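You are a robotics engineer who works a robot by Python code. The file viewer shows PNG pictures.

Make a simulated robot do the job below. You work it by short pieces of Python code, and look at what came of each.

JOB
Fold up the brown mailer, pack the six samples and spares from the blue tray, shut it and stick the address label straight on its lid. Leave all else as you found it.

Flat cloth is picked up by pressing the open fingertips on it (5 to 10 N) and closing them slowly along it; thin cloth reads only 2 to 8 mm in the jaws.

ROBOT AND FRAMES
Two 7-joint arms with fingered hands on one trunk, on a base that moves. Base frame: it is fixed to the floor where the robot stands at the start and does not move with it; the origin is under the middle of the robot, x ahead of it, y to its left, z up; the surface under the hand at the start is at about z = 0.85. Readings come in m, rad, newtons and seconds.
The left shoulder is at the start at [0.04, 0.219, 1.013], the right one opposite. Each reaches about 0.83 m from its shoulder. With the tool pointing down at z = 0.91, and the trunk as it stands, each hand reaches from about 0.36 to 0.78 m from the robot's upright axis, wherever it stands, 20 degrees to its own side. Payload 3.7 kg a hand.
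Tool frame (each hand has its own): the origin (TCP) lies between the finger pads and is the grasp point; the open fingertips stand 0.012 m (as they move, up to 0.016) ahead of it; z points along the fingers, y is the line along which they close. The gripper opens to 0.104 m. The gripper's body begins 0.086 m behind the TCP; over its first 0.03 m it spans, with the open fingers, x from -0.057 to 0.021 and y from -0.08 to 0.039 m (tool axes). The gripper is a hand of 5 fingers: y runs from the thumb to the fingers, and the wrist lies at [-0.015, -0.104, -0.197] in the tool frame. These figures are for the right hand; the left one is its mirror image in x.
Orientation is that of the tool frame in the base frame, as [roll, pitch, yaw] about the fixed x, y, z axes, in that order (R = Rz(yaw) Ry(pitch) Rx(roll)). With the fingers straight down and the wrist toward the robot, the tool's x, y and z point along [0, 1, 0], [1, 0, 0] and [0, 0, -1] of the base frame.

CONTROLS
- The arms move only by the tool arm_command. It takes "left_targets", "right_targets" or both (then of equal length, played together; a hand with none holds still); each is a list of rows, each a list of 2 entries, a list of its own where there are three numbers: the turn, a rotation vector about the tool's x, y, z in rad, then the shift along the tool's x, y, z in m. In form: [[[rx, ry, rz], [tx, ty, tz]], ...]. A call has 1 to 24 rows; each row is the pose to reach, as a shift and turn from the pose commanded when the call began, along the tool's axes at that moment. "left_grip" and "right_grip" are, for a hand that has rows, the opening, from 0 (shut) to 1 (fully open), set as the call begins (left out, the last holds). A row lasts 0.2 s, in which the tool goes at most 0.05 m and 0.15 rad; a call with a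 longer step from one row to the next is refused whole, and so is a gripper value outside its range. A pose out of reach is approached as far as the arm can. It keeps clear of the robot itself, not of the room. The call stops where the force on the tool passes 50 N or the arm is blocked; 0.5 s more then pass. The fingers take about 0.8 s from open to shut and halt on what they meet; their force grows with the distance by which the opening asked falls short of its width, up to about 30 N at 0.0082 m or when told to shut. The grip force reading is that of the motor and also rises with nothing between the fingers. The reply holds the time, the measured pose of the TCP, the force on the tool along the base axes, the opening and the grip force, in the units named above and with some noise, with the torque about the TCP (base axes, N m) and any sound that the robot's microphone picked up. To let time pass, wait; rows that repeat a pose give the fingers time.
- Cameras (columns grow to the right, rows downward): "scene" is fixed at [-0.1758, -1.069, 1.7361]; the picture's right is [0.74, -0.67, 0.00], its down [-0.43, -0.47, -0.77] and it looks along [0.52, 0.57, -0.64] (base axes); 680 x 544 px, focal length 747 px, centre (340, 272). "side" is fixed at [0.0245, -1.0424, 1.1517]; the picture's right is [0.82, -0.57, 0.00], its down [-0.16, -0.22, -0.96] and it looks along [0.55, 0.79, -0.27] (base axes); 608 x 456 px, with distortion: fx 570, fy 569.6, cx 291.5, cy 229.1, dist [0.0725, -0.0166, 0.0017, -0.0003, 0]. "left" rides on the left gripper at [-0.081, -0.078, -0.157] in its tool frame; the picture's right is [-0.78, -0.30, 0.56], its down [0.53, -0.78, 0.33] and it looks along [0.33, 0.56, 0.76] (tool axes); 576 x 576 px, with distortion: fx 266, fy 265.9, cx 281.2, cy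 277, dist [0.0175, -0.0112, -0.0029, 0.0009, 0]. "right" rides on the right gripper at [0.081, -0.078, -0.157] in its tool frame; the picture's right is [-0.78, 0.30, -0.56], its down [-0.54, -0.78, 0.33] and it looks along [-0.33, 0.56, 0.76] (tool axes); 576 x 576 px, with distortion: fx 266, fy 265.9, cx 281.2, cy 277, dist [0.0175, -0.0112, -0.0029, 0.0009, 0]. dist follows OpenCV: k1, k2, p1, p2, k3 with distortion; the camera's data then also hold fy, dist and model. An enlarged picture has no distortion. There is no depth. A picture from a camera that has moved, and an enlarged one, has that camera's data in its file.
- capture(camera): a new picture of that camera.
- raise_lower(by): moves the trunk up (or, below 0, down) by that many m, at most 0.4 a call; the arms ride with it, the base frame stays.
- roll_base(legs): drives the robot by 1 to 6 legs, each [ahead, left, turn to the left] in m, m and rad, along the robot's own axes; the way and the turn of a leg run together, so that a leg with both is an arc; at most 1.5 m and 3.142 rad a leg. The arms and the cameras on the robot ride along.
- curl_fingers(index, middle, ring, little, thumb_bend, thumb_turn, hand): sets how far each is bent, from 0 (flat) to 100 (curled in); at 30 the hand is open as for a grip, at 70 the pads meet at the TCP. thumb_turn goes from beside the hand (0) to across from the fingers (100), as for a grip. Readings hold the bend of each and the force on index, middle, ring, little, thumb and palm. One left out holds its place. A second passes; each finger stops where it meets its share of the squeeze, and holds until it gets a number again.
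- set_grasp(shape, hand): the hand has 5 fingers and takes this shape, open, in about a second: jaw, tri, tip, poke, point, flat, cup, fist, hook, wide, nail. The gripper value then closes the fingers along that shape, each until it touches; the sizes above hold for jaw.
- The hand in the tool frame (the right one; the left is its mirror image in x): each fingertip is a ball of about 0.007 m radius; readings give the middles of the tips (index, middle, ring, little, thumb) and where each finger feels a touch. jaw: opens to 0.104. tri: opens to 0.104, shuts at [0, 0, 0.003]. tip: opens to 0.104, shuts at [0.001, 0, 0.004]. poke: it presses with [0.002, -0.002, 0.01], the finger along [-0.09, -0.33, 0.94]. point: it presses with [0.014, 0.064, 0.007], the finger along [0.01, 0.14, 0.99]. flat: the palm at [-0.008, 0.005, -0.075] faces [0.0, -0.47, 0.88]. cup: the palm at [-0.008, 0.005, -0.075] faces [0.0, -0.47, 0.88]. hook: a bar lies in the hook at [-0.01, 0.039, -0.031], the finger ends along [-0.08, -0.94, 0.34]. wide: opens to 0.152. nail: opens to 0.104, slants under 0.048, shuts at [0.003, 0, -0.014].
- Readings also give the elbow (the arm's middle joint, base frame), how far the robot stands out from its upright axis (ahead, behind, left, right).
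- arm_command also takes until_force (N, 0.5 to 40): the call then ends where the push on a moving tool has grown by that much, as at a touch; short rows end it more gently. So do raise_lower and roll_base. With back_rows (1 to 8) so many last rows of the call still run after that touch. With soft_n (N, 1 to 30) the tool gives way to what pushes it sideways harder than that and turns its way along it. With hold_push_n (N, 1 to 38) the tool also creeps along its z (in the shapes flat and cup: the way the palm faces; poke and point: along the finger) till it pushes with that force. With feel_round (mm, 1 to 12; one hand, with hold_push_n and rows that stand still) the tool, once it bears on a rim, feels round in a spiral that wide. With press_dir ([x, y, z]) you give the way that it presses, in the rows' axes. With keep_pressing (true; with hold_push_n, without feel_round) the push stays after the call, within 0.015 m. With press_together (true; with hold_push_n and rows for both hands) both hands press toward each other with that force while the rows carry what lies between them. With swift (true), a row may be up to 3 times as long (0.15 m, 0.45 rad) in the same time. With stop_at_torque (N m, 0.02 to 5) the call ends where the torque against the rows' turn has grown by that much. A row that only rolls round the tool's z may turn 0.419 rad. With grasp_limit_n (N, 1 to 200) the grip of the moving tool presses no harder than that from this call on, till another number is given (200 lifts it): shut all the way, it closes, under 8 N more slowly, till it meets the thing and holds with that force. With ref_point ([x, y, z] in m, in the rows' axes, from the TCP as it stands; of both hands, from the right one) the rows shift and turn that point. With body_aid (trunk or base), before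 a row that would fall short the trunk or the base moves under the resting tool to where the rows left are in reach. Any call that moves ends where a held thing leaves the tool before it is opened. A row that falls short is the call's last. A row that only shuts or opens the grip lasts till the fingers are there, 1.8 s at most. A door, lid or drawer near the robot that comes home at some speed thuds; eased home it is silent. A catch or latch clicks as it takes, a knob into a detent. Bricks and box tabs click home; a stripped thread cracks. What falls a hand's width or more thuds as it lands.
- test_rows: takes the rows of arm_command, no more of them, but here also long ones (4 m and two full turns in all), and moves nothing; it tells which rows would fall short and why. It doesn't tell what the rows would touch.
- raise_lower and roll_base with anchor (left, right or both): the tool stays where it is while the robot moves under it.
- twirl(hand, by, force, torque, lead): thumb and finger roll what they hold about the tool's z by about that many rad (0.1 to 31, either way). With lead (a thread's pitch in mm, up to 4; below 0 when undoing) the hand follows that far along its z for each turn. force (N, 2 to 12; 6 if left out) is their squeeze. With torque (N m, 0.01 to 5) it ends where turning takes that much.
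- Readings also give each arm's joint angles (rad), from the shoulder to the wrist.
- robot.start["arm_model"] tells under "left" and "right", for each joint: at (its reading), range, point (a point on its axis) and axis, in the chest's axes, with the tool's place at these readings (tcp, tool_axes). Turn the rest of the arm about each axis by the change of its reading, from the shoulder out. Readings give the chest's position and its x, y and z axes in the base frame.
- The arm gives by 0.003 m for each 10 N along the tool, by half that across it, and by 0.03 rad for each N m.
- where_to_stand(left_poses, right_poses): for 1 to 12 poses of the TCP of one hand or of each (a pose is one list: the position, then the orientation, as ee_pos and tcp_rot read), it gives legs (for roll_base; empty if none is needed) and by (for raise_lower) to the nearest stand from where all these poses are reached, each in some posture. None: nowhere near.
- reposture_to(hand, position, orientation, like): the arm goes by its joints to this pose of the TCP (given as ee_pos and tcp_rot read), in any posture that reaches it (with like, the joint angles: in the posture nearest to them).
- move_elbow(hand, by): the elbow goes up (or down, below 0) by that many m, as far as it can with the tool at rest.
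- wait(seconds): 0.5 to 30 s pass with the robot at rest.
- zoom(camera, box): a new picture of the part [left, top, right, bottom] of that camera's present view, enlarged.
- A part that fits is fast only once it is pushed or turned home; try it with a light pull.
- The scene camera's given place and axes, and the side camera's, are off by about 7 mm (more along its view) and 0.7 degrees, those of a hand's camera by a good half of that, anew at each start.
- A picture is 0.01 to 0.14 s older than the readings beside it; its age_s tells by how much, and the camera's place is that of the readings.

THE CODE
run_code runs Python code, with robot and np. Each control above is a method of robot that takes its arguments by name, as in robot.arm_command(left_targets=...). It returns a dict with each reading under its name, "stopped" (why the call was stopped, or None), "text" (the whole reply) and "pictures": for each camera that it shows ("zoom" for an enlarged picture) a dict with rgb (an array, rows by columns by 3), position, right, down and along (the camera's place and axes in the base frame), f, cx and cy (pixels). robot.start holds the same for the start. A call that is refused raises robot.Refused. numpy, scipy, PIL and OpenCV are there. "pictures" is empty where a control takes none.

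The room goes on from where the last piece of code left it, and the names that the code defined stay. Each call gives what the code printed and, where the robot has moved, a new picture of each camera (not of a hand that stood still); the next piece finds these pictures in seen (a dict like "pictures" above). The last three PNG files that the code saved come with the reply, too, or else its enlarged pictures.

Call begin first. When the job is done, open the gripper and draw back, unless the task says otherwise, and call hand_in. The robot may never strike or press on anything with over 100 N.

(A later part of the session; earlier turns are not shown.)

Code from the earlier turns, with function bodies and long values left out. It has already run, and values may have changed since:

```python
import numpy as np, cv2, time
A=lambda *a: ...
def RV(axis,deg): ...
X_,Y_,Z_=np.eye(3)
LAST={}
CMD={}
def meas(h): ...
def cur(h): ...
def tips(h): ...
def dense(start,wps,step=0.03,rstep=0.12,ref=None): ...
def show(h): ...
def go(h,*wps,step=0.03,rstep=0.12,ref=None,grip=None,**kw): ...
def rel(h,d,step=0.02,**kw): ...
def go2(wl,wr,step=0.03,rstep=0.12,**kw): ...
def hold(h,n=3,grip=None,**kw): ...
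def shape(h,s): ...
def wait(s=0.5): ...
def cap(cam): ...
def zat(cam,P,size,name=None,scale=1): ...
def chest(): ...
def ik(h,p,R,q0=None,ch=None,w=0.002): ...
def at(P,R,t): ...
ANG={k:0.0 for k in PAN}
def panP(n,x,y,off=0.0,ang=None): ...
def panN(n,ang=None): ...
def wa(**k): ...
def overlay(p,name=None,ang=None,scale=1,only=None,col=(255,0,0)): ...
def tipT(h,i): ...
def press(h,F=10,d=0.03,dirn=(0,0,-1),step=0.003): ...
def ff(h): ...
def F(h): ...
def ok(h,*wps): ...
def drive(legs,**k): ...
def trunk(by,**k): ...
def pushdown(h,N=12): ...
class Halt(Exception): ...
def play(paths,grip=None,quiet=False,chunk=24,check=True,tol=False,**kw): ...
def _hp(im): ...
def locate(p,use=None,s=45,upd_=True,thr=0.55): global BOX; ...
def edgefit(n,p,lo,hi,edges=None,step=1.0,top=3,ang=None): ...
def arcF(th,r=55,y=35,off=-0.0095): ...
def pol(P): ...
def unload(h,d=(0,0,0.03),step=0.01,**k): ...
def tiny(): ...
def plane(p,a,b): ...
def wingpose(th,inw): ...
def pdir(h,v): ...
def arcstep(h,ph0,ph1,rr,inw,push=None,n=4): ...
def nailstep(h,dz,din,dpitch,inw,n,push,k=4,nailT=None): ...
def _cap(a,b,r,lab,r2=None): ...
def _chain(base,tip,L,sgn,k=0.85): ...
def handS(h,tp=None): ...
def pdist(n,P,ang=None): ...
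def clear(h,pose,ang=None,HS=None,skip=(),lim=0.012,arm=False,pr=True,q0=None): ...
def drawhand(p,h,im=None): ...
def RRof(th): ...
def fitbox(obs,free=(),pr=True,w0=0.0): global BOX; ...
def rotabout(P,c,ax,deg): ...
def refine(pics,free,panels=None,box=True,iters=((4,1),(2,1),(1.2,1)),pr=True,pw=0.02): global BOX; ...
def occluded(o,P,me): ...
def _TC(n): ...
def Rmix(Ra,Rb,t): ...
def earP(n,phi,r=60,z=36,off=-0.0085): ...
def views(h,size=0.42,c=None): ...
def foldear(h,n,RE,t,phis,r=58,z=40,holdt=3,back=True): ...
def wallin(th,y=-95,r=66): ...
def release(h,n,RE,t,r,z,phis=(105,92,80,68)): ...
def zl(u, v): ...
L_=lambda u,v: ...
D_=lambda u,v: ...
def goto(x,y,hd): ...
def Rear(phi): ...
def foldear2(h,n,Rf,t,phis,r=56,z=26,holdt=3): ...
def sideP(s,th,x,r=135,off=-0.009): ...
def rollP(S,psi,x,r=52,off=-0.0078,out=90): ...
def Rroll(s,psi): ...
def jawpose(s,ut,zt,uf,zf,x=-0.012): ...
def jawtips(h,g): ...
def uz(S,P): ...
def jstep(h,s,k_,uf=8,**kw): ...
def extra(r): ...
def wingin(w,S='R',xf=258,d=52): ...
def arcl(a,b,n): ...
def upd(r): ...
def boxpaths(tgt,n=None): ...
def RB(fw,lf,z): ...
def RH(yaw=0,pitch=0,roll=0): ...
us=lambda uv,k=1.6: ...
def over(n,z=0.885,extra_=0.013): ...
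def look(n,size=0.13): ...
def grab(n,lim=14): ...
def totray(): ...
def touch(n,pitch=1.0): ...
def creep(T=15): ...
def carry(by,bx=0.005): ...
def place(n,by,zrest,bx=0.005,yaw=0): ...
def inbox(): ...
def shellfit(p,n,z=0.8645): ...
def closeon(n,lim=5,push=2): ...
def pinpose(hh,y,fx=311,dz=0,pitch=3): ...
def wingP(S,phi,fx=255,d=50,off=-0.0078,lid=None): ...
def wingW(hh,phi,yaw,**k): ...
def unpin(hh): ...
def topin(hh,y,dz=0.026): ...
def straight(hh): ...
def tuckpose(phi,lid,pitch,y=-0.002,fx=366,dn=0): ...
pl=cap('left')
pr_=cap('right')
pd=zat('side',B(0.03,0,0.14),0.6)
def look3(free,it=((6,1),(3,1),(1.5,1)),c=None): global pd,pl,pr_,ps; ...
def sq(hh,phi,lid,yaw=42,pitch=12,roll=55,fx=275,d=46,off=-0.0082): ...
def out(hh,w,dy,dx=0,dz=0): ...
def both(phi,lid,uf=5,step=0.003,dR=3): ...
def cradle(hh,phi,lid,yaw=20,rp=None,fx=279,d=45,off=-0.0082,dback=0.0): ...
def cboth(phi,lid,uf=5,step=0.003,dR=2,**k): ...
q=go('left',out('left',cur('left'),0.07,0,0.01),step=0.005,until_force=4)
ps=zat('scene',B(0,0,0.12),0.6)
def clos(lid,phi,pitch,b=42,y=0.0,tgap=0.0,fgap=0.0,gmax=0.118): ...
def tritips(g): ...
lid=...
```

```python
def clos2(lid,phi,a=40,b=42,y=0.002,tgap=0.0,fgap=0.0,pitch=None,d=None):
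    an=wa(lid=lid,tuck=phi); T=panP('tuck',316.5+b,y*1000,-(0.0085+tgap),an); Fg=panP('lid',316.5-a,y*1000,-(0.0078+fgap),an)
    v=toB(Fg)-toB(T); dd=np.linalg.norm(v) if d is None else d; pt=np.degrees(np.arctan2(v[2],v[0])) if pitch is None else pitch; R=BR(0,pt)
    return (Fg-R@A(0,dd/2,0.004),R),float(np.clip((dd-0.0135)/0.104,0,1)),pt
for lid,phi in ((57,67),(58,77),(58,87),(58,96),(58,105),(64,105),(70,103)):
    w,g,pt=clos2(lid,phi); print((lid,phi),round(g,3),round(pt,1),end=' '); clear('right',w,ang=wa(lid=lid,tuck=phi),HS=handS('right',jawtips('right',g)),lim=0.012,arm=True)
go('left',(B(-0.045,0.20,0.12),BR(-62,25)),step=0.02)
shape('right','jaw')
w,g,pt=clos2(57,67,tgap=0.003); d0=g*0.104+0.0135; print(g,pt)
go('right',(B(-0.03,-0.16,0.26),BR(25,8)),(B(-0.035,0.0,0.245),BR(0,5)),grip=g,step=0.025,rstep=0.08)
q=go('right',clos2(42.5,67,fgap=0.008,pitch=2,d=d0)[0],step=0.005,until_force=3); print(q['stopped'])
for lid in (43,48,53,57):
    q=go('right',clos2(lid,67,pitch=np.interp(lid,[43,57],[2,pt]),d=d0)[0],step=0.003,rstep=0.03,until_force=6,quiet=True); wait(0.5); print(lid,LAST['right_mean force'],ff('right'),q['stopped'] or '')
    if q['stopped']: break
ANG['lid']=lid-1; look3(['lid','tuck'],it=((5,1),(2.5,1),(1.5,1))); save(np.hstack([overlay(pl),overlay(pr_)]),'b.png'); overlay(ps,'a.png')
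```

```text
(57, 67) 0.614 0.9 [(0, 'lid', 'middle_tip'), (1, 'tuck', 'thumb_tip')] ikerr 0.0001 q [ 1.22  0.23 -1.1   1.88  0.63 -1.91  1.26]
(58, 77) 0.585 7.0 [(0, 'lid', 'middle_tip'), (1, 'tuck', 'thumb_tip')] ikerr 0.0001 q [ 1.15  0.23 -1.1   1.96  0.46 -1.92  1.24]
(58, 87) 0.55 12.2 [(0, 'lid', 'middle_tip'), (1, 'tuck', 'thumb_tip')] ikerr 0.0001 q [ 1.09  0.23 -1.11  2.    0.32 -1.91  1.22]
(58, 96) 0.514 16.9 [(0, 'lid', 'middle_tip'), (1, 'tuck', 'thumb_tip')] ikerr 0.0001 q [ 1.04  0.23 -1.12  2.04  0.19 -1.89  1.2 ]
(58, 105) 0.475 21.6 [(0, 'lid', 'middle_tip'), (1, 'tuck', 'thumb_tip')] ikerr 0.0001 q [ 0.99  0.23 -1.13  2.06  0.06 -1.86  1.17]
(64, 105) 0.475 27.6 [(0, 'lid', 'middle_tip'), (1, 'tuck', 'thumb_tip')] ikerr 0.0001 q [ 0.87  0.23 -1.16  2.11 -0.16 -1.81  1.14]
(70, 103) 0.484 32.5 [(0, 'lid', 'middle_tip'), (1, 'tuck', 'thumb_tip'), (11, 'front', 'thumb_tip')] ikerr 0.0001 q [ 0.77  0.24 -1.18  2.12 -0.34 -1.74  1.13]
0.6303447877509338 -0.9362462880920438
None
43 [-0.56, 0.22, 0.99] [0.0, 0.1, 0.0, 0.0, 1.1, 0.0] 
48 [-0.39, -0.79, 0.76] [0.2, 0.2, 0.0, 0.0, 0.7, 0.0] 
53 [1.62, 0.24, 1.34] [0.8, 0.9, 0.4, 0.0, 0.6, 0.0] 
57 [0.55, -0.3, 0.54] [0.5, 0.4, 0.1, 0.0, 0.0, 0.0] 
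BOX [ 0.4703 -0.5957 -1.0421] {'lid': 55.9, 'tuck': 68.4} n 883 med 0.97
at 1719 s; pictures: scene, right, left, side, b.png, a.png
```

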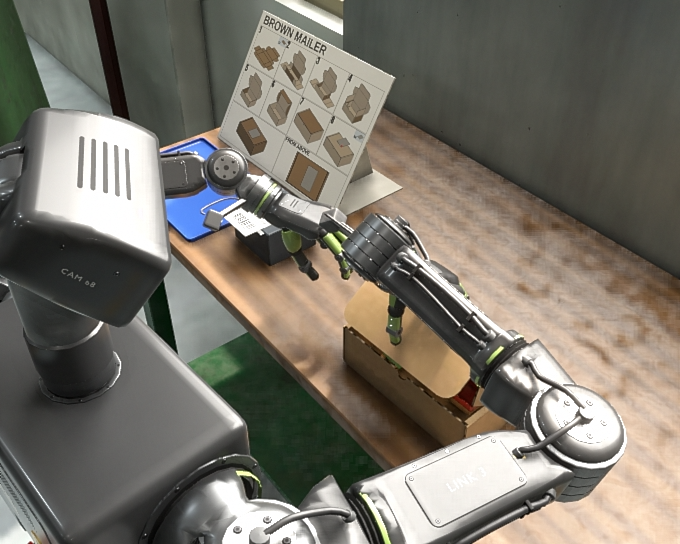

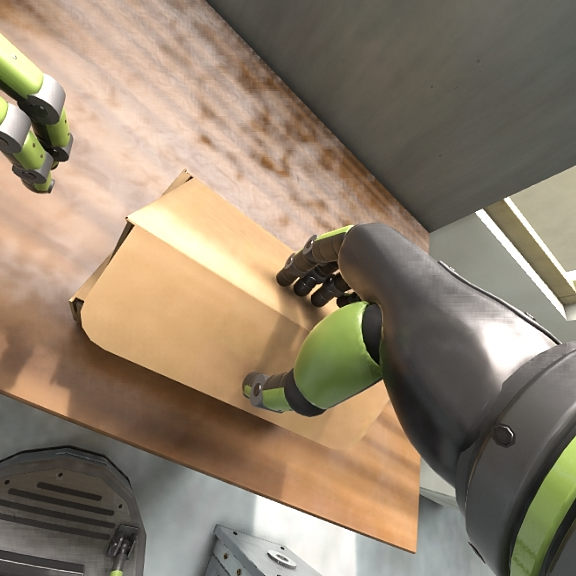

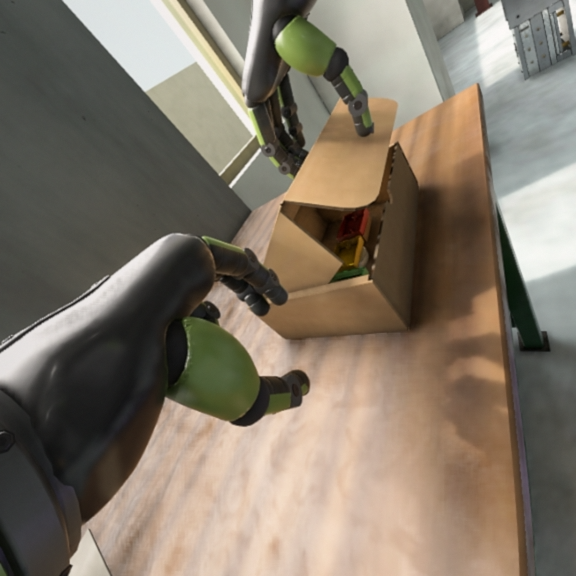

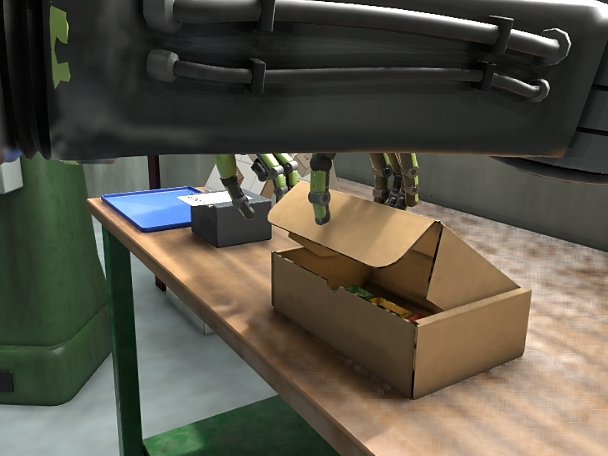

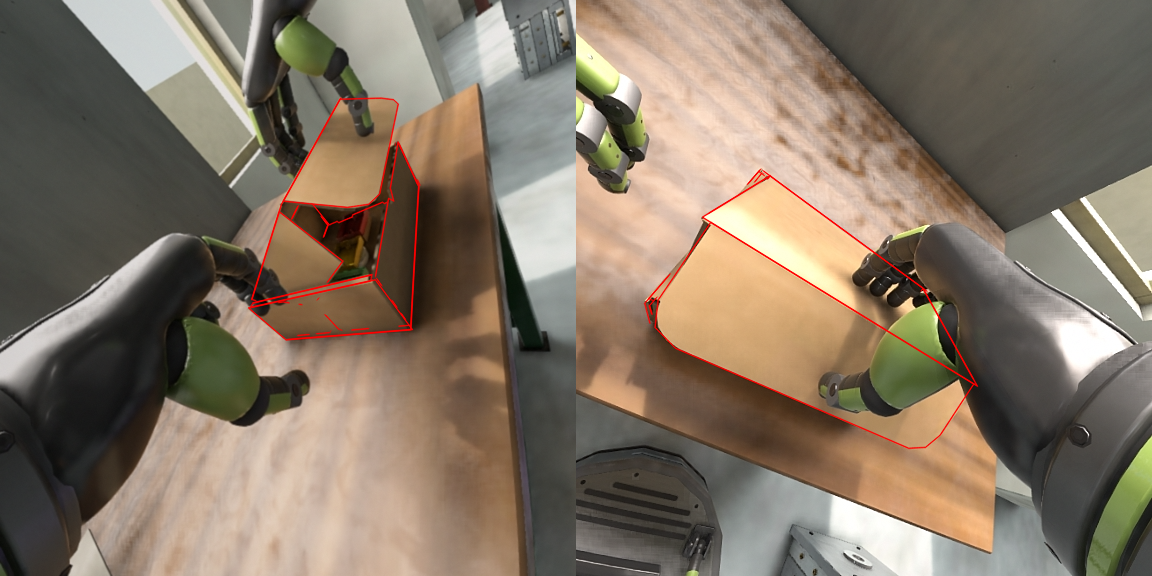

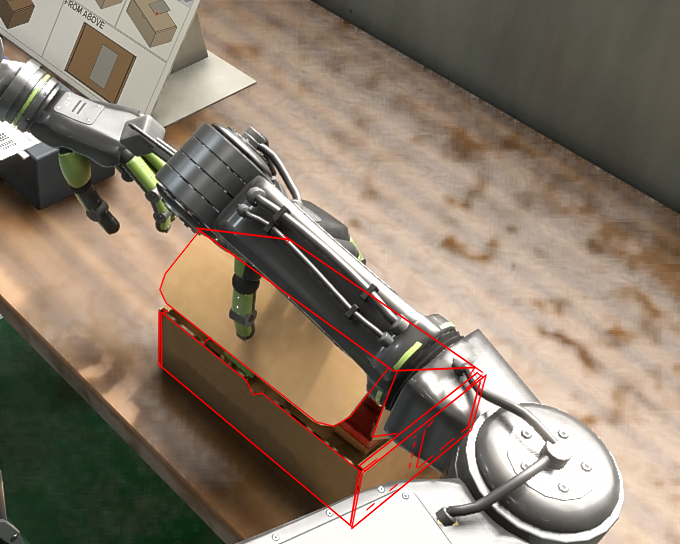

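```python
def cstep(lid,phi,uf=6,fit=True,**k):
    w,g,pt=clos2(lid,phi,**k); q=go('right',w,grip=g,step=0.002,rstep=0.03,until_force=uf,quiet=True); wait(0.5)
    print((lid,phi),round(g,3),LAST['right_mean force'],ff('right'),q['stopped'] or '',end=' ')
    return q
def tipxz(): return (toB(panP('tuck',386,0,-0.00165))[[0,2]]*1000).round(1)
for lid,phi in ((57,77),(57.5,87),(58,96)):
    q=cstep(lid,phi); ANG.update(tuck=phi-2); look3(['lid','tuck'],it=((6,1),(3,1),(1.5,1))); print('   tip',tipxz(),LAST['right_touch'][4],tipT('right',4))
    if q['stopped'] or ANG['lid']>62: break
save(np.hstack([overlay(pl),overlay(pr_)]),'b.png'); overlay(pd,'a.png')
```

```text
(57, 77) 0.585 [-0.82, -0.07, 0.64] [0.0, 0.0, 0.0, 0.2, 1.4, 0.0]  BOX [ 0.4704 -0.5951 -1.0486] {'lid': 56.8, 'tuck': 71.9} n 874 med 0.99
   tip [-106.   123.1] [0.0004, -0.0351, 0.0074] [ 0.0003 -0.0393  0.0032]
(57.5, 87) 0.55 [-0.53, 0.11, 1.52] [0.1, 0.5, 0.3, 0.1, 1.7, 0.0]  BOX [ 0.4701 -0.5957 -1.3384] {'lid': 57.4, 'tuck': 83.8} n 926 med 0.84
   tip [-96.4 110.7] [0.0002, -0.0309, 0.0072] [-0.0003 -0.0342  0.0025]
(58, 96) 0.514 [-2.46, -0.17, 1.77] [0.0, 0.0, 0.0, 0.0, 3.1, 0.0]  BOX [ 0.4707 -0.5961 -1.3824] {'lid': 59.1, 'tuck': 87.0} n 889 med 0.77
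   tip [-94.2 103. ] [0.0002, -0.0314, 0.0076] [ 0.0002 -0.0365  0.0028]
at 1725 s; pictures: scene, right, side, b.png, a.png
```

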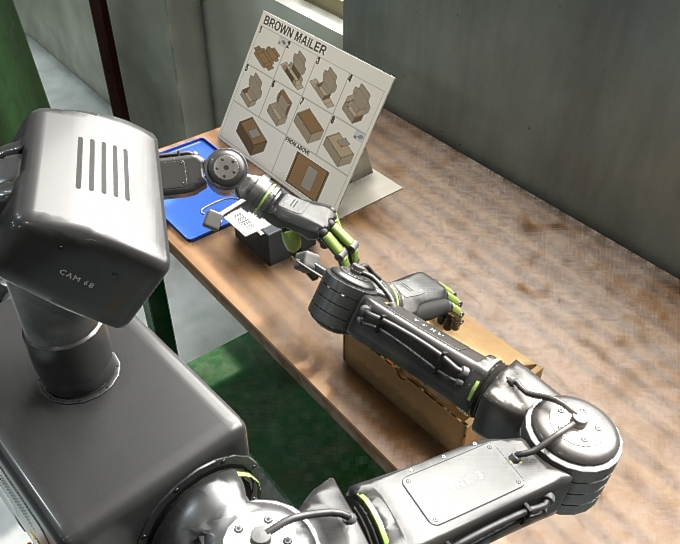

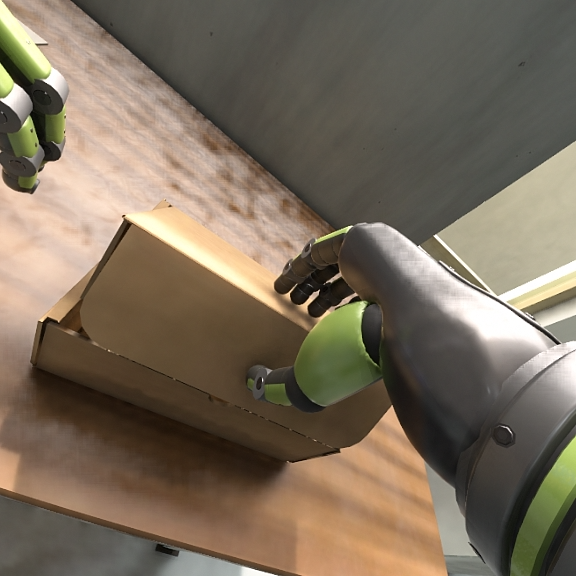

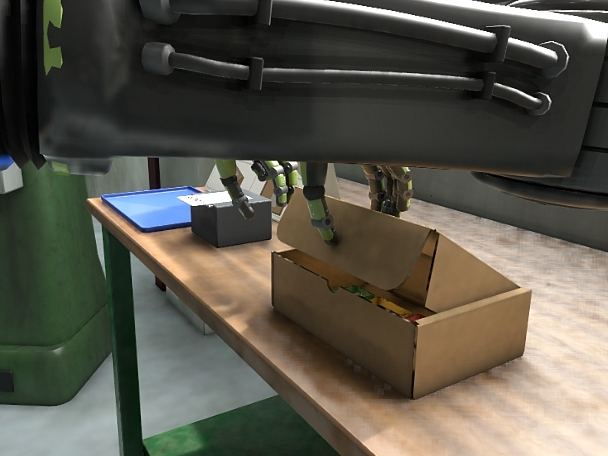

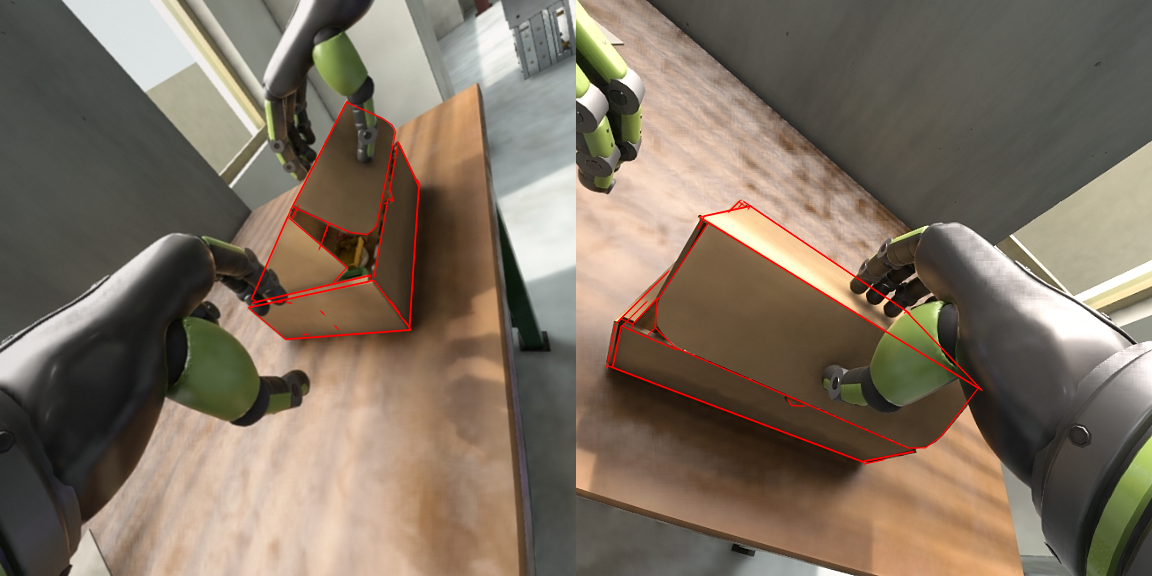

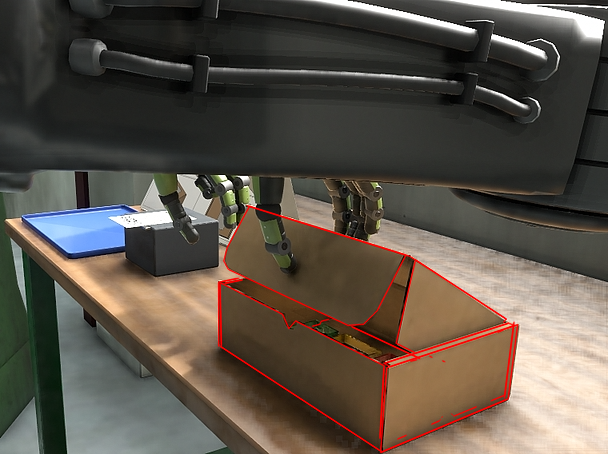

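```python
for lid,phi,tg,fg in ((59,100,-0.002,-0.002),(59,106,-0.003,-0.002)):
    q=cstep(lid,phi,tgap=tg,fgap=fg); ANG.update(tuck=ANG['tuck']+7); look3(['lid','tuck'],it=((6,1),(3,1),(1.5,1))); print('   tip',tipxz(),LAST['right_touch'][4],tipT('right',4))
    if q['stopped'] or ANG['lid']>63 or ANG['tuck']>103: break
save(np.hstack([overlay(pl),overlay(pr_)]),'b.png'); overlay(pd,'a.png'); overlay(zat('left',B(-0.07,0.08,0.09),0.14),'c.png')
```

```text
(59, 100) 0.468 [-1.79, -0.07, 2.08] [0.4, 0.4, 0.2, 0.1, 2.4, 0.0]  BOX [ 0.4751 -0.5965 -1.4192] {'lid': 60.8, 'tuck': 89.2} n 830 med 0.85
   tip [-92.6  96.5] [0.0002, -0.0291, 0.0079] [ 0.     -0.0339  0.0025]
(59, 106) 0.432 [-2.44, 1.08, 2.14] [0.3, 0.6, 0.1, 0.0, 2.7, 0.1]  BOX [ 0.4825 -0.599   0.1   ] {'lid': 61.9, 'tuck': 93.0} n 857 med 0.84
   tip [-88.8  90.7] [0.0001, -0.0273, 0.0084] [ 0.0002 -0.0323  0.0031]
at 1728 s; pictures: scene, right, side, b.png, a.png, c.png
```

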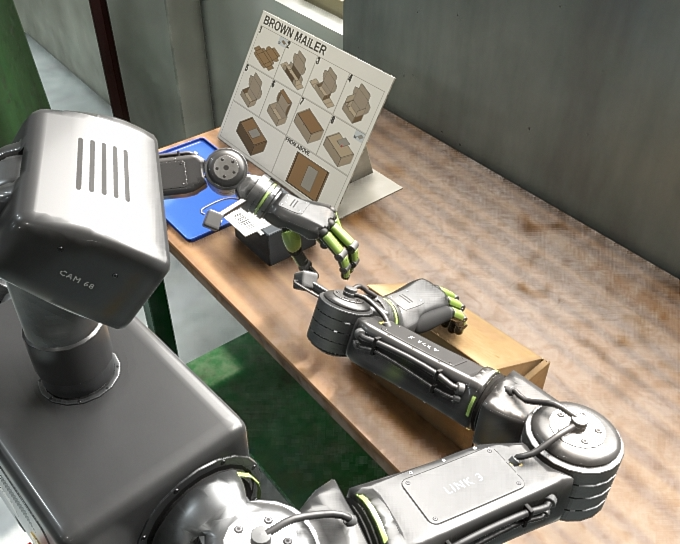

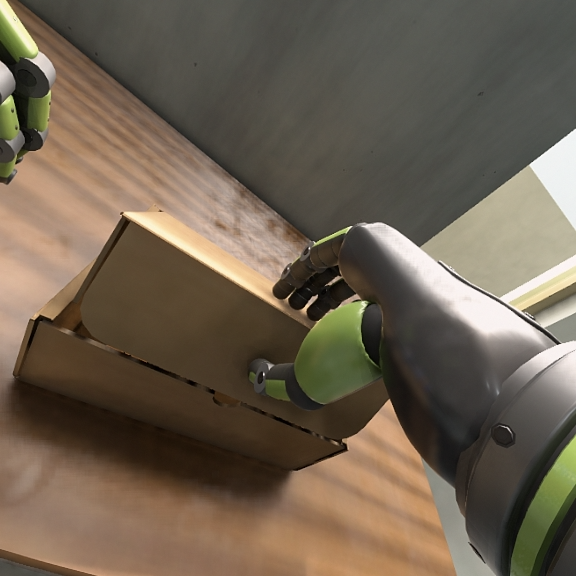

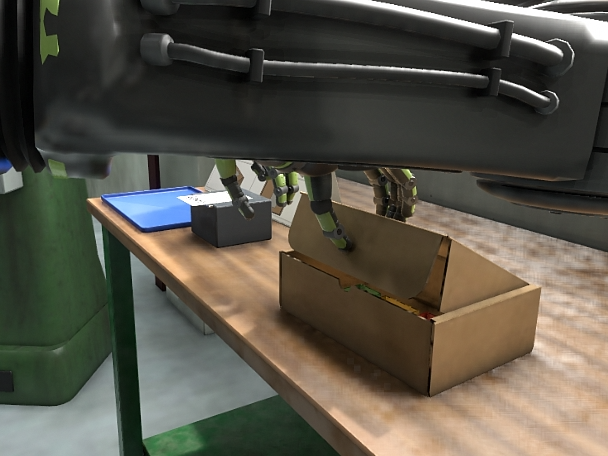

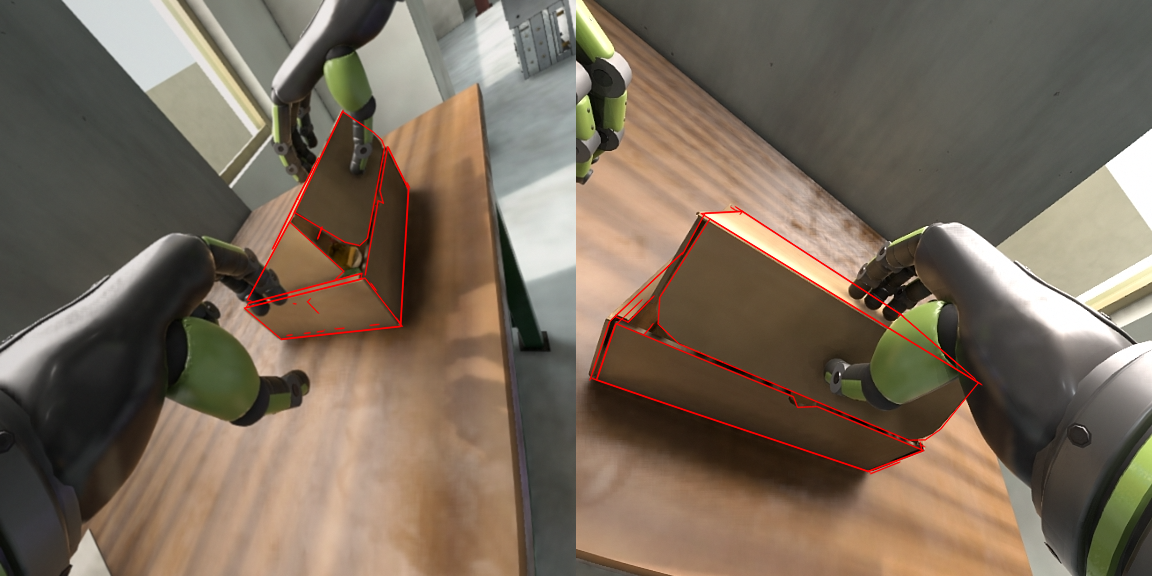

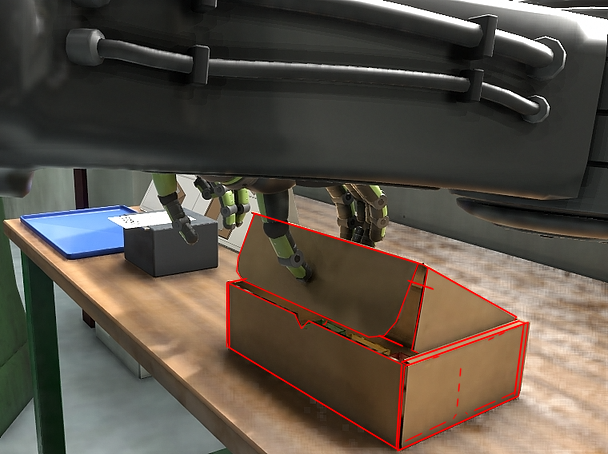

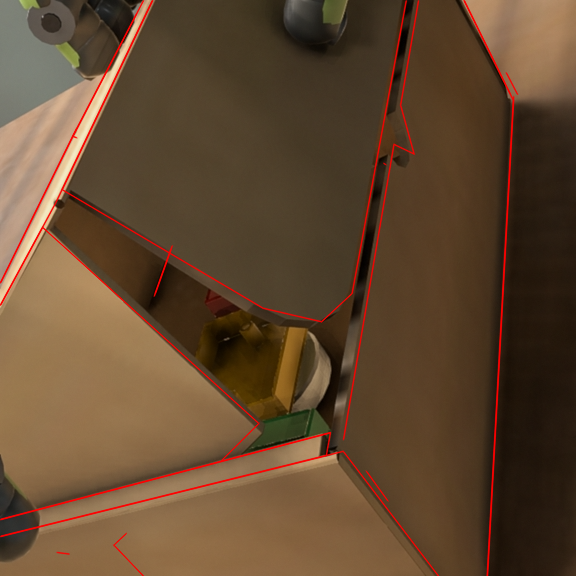

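```python
w,g,pt=clos2(60,80,tgap=0.004,fgap=0.004); go('right',w,grip=g,step=0.003,rstep=0.04,until_force=6)
w,g,pt=clos2(58,68,tgap=0.008,fgap=0.008); go('right',w,grip=g,step=0.003,rstep=0.04,until_force=6)
rel('right',(0,0,0.035),step=0.006,until_force=4)
ANG.update(lid=56,tuck=70); look3(['lid','tuck'],it=((8,1),(5,1),(3,1),(1.5,1))); overlay(pd,'a.png')
def backstop(gap=0.0,z=0.042,y=0.028,yaw=-87,roll=0):
    R=BR(yaw,0,roll); return at(B(0.0832+0.0095+gap,y-0.059,z),R,A(-0.006,0.059,0.003))
HSL=handS('left',jawtips('left',1.0))
clear('left',backstop(),HS=HSL,lim=0.02)
x0,y0,h0=LAST['robot x, y, heading']; cp,cR=chest()
for bx,by,hd in ((-0.064,-0.6,0),(-0.03,-0.6,-15),(-0.02,-0.58,-20),(0.0,-0.56,-20),(-0.02,-0.55,-25)):
    Rz=RV(Z_,hd-np.degrees(h0)); ch=(A(bx,by,cp[2])+Rz@A(cp[0]-x0,cp[1]-y0,0),Rz@cR); o=[]
    for hh,w in (('left',backstop()),('left',backstop(0.01,0.13)),('right',clos2(57,67,b=48)[0]),('right',clos2(60,105,b=48)[0]),('right',clos2(70,103,b=48)[0])):
        q_,e=ik(hh,*w,ch=ch); o.append((round(e,4),round(q_[3],2),round(q_[5],2)))
    print(bx,by,hd,[tuple(map(float,a)) for a in o])
```

```text
BOX [ 0.4833 -0.5982  0.2909] {'lid': 54.4, 'tuck': 70.3} n 965 med 0.89
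[(-3, 'back', 'thumb'), (-2, 'lid', 'thumb'), (11, 'wingL', 'thumb'), (13, 'inL', 'thumb'), (16, 'beL', 'thumb'), (16, 'topL', 'thumb'), (18, 'outL', 'thumb')] 
-0.064 -0.6 0 [(0.0046, 0.15, -1.31), (0.0086, 0.14, -1.41), (0.0, 1.89, -1.66), (0.0, 2.09, -1.7), (0.0, 2.12, -1.76)]
-0.03 -0.6 -15 [(0.0, 1.2, -1.1), (0.0, 1.17, -1.25), (0.0, 1.8, -1.6), (0.0, 2.01, -1.63), (0.0, 2.04, -1.69)]
-0.02 -0.58 -20 [(0.0, 1.36, -1.05), (0.0, 1.33, -1.22), (0.0, 1.81, -1.57), (0.0, 2.03, -1.59), (0.0, 2.06, -1.64)]
0.0 -0.56 -20 [(0.0, 1.44, -1.02), (0.0, 1.42, -1.18), (0.0, 1.92, -1.6), (0.0, 2.13, -1.62), (0.0, 2.16, -1.68)]
-0.02 -0.55 -25 [(0.0, 1.43, -1.02), (0.0, 1.4, -1.19), (0.0, 1.79, -1.51), (0.0, 2.02, -1.49), (0.0, 2.06, -1.53)]
at 1733 s; pictures: scene, right, side, a.png
```

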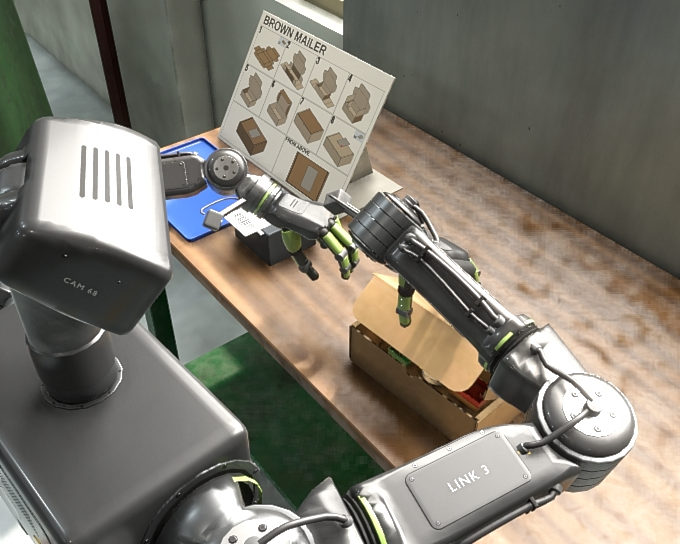

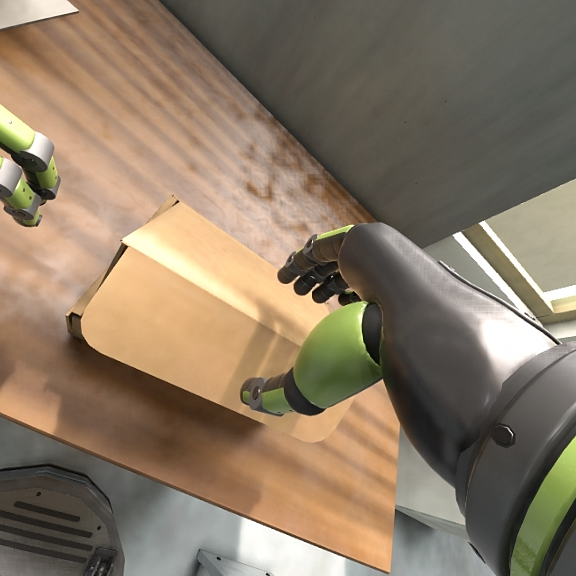

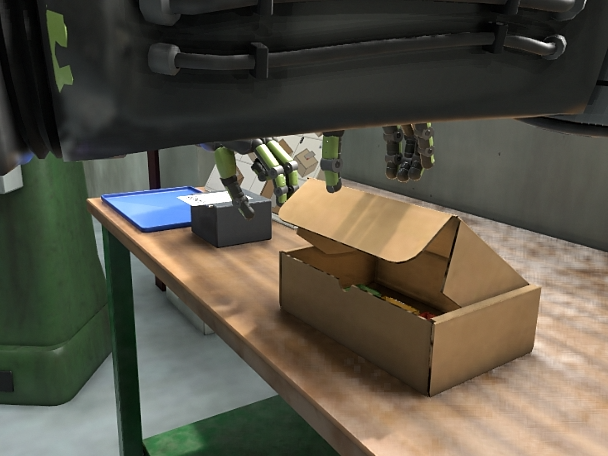

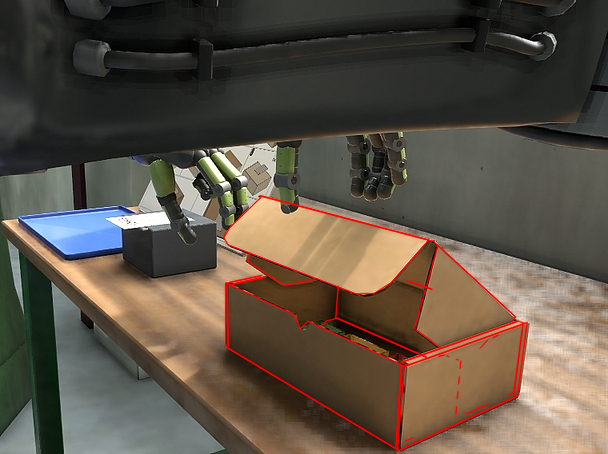

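```python
rel('left',(0,0,0.04),step=0.02)
x0,y0,h0=LAST['robot x, y, heading']; d=RV(Z_,-np.degrees(h0))@A(-0.02-x0,-0.58-y0,0)
drive([[float(d[0]),float(d[1]),0.0],[0,0,float(np.radians(-20)-h0)]],anchor='both'); CMD.clear()
shape('left','jaw'); hold('left',2,grip=1.0)
wps=[(B(0.03,0.2,0.19),BR(-75,10)),(B(0.115,0.12,0.15),BR(-87,0,-6)),backstop(0.016,0.125,roll=-6),backstop(0.012,0.045,roll=-6)]
for w in dense(cur('left'),wps,0.06,0.3)+[backstop(0,0.045,roll=-6)]: clear('left',w,arm=True,lim=0.03)
def handgap(wl=None,wr=None):
    Cl,rl,ll=handS('left'); Cr,rr,lr=handS('right'); wl=wl or meas('left'); wr=wr or meas('right')
    D=np.linalg.norm((wl[0]+Cl@wl[1].T)[:,None]-(wr[0]+Cr@wr[1].T)[None],axis=2)-rl[:,None]-rr[None]; i,j=np.unravel_index(D.argmin(),D.shape); return round(D.min()*1000),ll[i],lr[j]
print([handgap(w) for w in wps],handgap(backstop(0,0.045,roll=-6),clos2(58,70,b=48)[0]))
go('left',*wps[:3],step=0.02,rstep=0.08)
q=go('left',wps[3],step=0.005,until_force=3); print(q['stopped'])
q=go('left',backstop(-0.006,0.045,roll=-6),step=0.001,until_force=1.6,quiet=True); wait(0.5); print(q['stopped'],LAST['left_mean force'],ff('left'),toB(tips('left'))[[0,4]])
look3(['lid','tuck'],it=((4,1),(3,1),(1.5,1))); overlay(pd,'a.png'); save(np.hstack([overlay(pl),overlay(pr_)]),'b.png')
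```

```text
base [-0.0195, -0.5775, -0.356] None 
[] ikerr 0.0000 q [ 1.03  1.73 -1.02  2.02  2.27 -0.78 -0.81]
[] ikerr 0.0000 q [ 1.32  1.48 -1.12  1.79  2.1  -1.12 -0.71]
[] ikerr 0.0001 q [ 1.46  1.3  -1.27  1.63  2.07 -1.2  -0.74]
[] ikerr 0.0001 q [ 1.55  1.13 -1.4   1.43  2.08 -1.27 -0.81]
[] ikerr 0.0001 q [ 1.6   0.93 -1.51  1.18  2.12 -1.34 -0.92]
[] ikerr 0.0001 q [ 1.6   0.85 -1.55  1.18  2.12 -1.26 -0.86]
[] ikerr 0.0001 q [ 1.6   0.75 -1.58  1.16  2.12 -1.19 -0.82]
[(18, 'back', 'index_tip'), (18, 'lid', 'index_tip'), (29, 'wingL', 'thumb_tip')] ikerr 0.0001 q [ 1.53  0.76 -1.6   1.17  2.11 -1.12 -0.85]
[(12, 'back', 'thumb'), (14, 'lid', 'thumb'), (19, 'wingL', 'thumb'), (21, 'beL', 'thumb'), (21, 'inL', 'thumb'), (22, 'outL', 'thumb'), (23, 'topL', 'thumb')] ikerr 0.0001 q [ 1.46  0.75 -1.61  1.16  2.11 -1.06 -0.9 ]
[(0, 'back', 'thumb'), (2, 'lid', 'thumb'), (10, 'wingL', 'thumb'), (12, 'inL', 'thumb'), (14, 'beL', 'thumb'), (14, 'topL', 'thumb'), (16, 'outL', 'thumb')] ikerr 0.0001 q [ 1.46  0.78 -1.61  1.23  2.08 -1.04 -0.86]
[(119, 'index', 'index'), (108, 'index', 'index'), (86, 'cam', 'palm'), (73, 'cam', 'index')] (71, 'cam', 'index')
None
stopped in row 18 (left hand): the force on the tool changed by as much as was asked; the commanded pose now lies on the row's line, as far along as the tool got [0.2, 0.14, 0.33] [0.1, 0.0, 0.0, 0.0, 0.5, 0.0] [[ 0.0877 -0.0335  0.0449]
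 [ 0.088   0.0863  0.0466]]
BOX [ 0.4827 -0.5975  1.5542] {'lid': 53.8, 'tuck': 76.7} n 654 med 1.12
at 1754 s; pictures: scene, left, side, a.png, b.png
```

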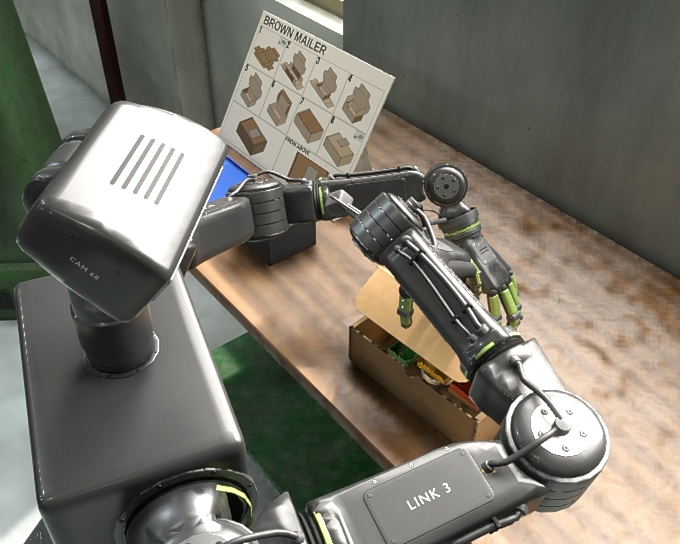

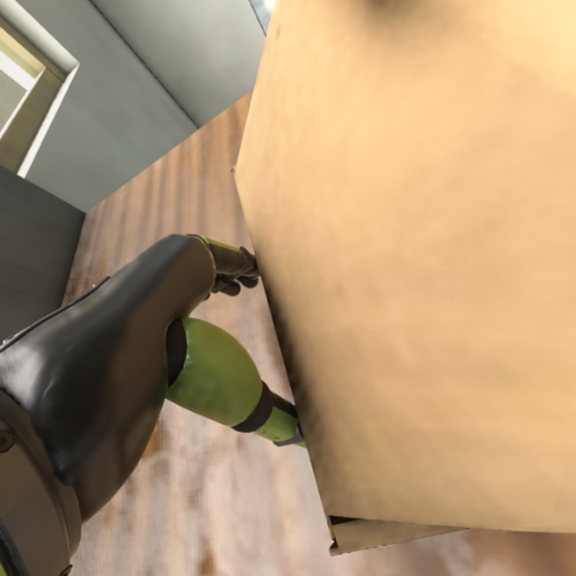

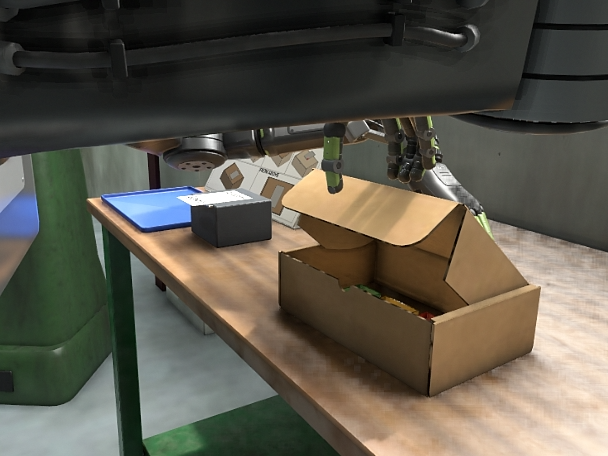

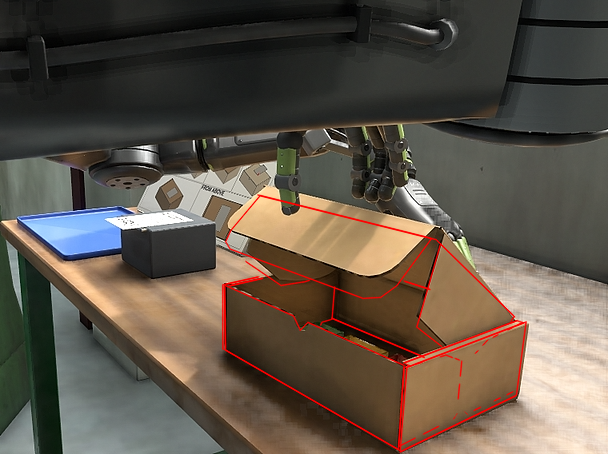

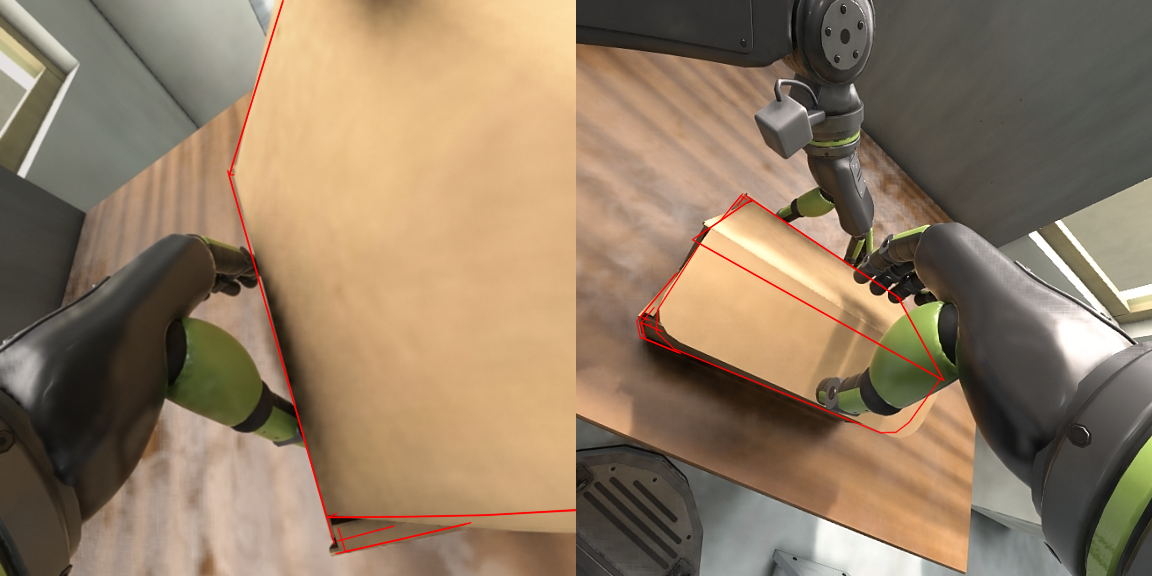

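```python
BOX=[0.4825,-0.598,0.8]; ANG.update(lid=46,tuck=68)
def look3(free,it=((6,1),(3,1),(1.5,1)),c=None,cams='slrd'):
    global ps,pl,pr_,pd
    c=B(0.0,0,0.10) if c is None else c
    ps=zat('scene',c,0.5); pl=cap('left'); pr_=cap('right'); pd=zat('side',c,0.42)
    refine([p for k,p in zip('slrd',(ps,pl,pr_,pd)) if k in cams],free,iters=it)
look3(['lid','tuck'],cams='srd')
KC=dict(b=50,a=42,y=0.006)
w,g,pt=clos2(57,67,tgap=0.004,**KC); d0=g*0.104+0.0135; print(g,pt)
hold('right',2,grip=g)
q=go('right',clos2(ANG['lid'],67,fgap=0.006,pitch=pt-3,d=d0,**KC)[0],step=0.005,until_force=3); print(q['stopped'])
for lid in (50,54,57):
    q=go('right',clos2(lid,67,pitch=np.interp(lid,[46,57],[pt-3,pt]),d=d0,**KC)[0],step=0.003,rstep=0.03,until_force=6,quiet=True); print(lid,F('right'),ff('right'),q['stopped'] or '')
ANG['lid']=56
for lid,phi,tg in ((57,78,0),(57,88,-0.001),(57.5,97,-0.002)):
    q=cstep(lid,phi,tgap=tg,**KC); ANG.update(tuck=phi-3); look3(['lid','tuck'],cams='srd'); print('   tip',tipxz(),'left',LAST['left_mean force'],ff('left'))
    if q['stopped'] or ANG['lid']>62: break
save(overlay(pr_),'b.png'); overlay(pd,'a.png')
```

```text
BOX [ 0.4828 -0.5984  1.1735] {'lid': 46.6, 'tuck': 75.3} n 625 med 1.0
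0.7156078537891598 0.8233751103244124
None
50 [ 0.5 -0.2  0.3] [0.4, 0.6, 0.1, 0.0, 0.0, 0.1] 
54 [-0.2 -0.4  0.6] [0.6, 0.6, 0.0, 0.0, 0.0, 0.0] 
57 [0.4 0.1 1.4] [0.7, 0.7, 0.0, 0.1, 0.1, 0.0] 
(57, 78) 0.657 [0.48, -1.0, 1.7] [0.6, 0.1, 0.4, 0.0, 0.8, 0.1]  BOX [ 0.4817 -0.599   0.5338] {'lid': 57.8, 'tuck': 77.0} n 642 med 0.73
   tip [-102.7  114.9] left [0.63, 0.25, 0.05] [0.0, 0.0, 0.1, 0.1, 0.8, 0.1]
(57, 88) 0.611 [-1.92, -0.34, 1.16] [0.1, 0.0, 0.1, 0.1, 2.1, 0.0]  BOX [ 0.481  -0.5991  0.2408] {'lid': 59.7, 'tuck': 81.0} n 605 med 0.68
   tip [-100.2  105.5] left [1.75, 0.25, 0.75] [0.0, 0.0, 0.0, 0.0, 1.6, 0.1]
(57.5, 97) 0.562 [-2.28, 0.03, 1.23] [0.0, 0.1, 0.0, 0.1, 3.0, 0.1]  BOX [ 0.4812 -0.5989  0.341 ] {'lid': 60.3, 'tuck': 92.2} n 585 med 0.66
   tip [-89.3  96.1] left [1.43, -0.36, 0.62] [0.0, 0.0, 0.0, 0.0, 1.8, 0.0]
at 1775 s; pictures: scene, right, left, side, b.png, a.png
```

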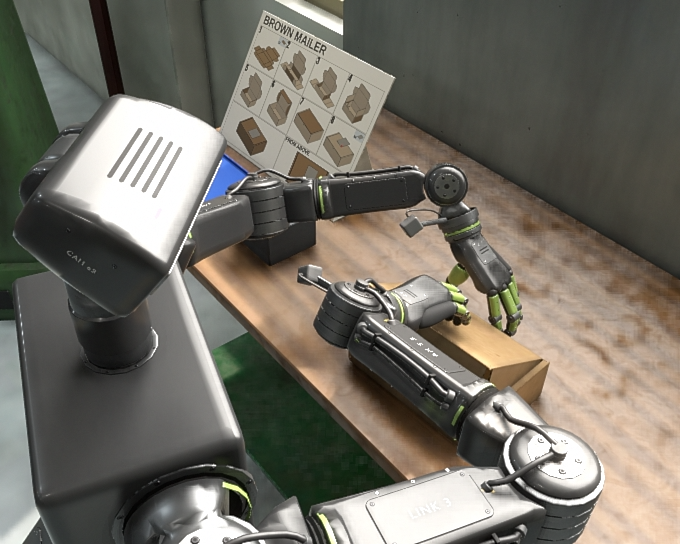

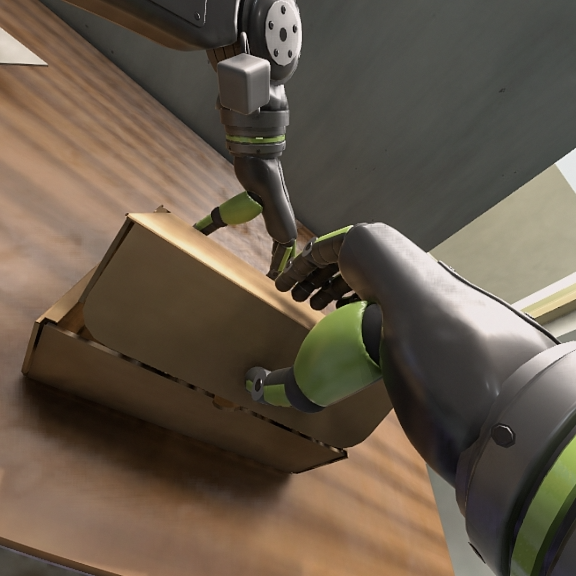

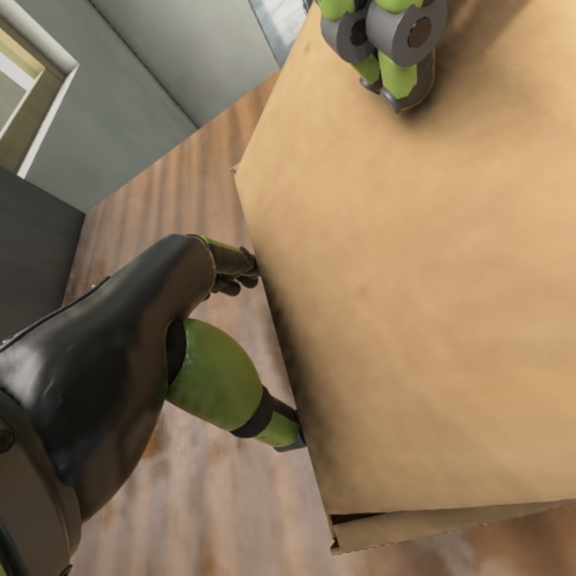

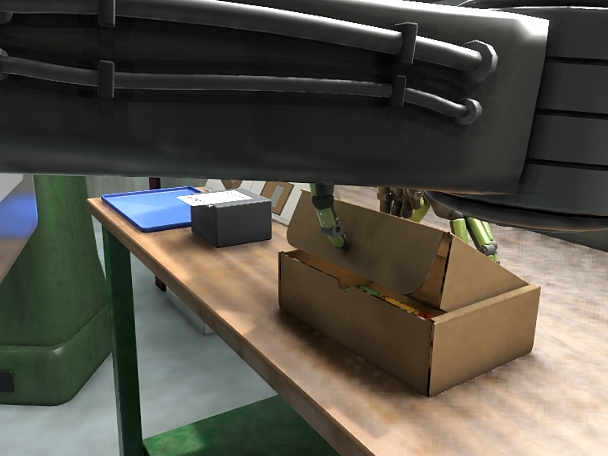

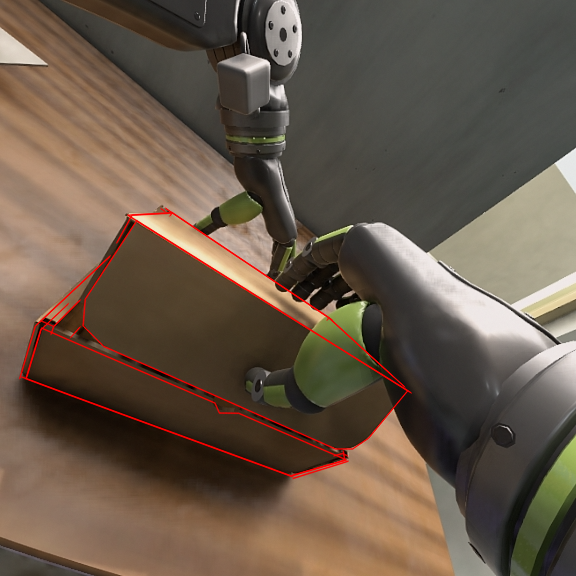

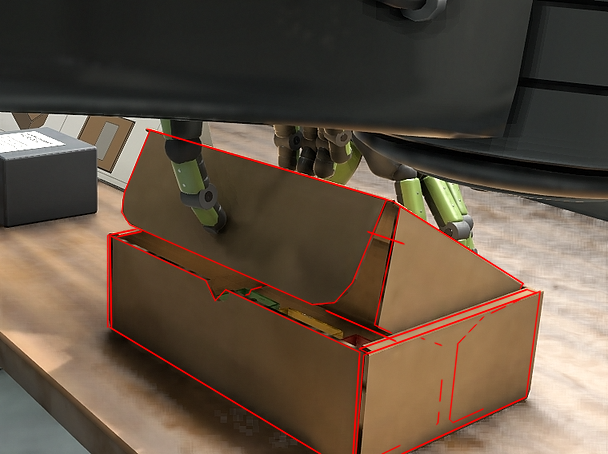

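```python
for i in range(5):
    q=rel('right',RV(Z_,BOX[2])@A(0.004,0,-0.0006),step=0.002,until_force=6,quiet=True); wait(0.5)
    ANG['tuck']+=4; look3(['lid','tuck'],it=((4,1),(2.5,1),(1.5,1)),cams='srd'); print('   tip',tipxz(),LAST['right_mean force'],ff('right'),'left',ff('left'))
    if q['stopped'] or tipxz()[0]>-77.5 or tipxz()[1]<80: break
save(overlay(pr_),'b.png'); overlay(pd,'a.png'); overlay(zat('side',B(-0.075,-0.10,0.085),0.13),'c.png')
```

```text
BOX [ 0.481  -0.5989  0.6075] {'lid': 59.9, 'tuck': 97.4} n 616 med 0.76
   tip [-83.5  94.5] [-3.32, -0.94, 1.07] [0.0, 0.0, 0.1, 0.1, 3.5, 0.0] left [0.1, 0.0, 0.0, 0.0, 1.8, 0.0]
BOX [ 0.4809 -0.5994  0.5683] {'lid': 59.3, 'tuck': 102.1} n 635 med 0.72
   tip [-78.1  94. ] [-2.7, -0.92, 1.81] [0.1, 0.0, 0.0, 0.1, 3.5, 0.0] left [0.0, 0.0, 0.0, 0.1, 1.8, 0.0]
BOX [ 0.4819 -0.5992  0.575 ] {'lid': 59.1, 'tuck': 107.5} n 620 med 0.82
   tip [-71.8  92.6] [-3.69, -0.82, 1.67] [0.0, 0.1, 0.1, 0.0, 3.6, 0.1] left [0.1, 0.0, 0.0, 0.0, 1.8, 0.0]
at 1788 s; pictures: scene, right, side, b.png, a.png, c.png
```

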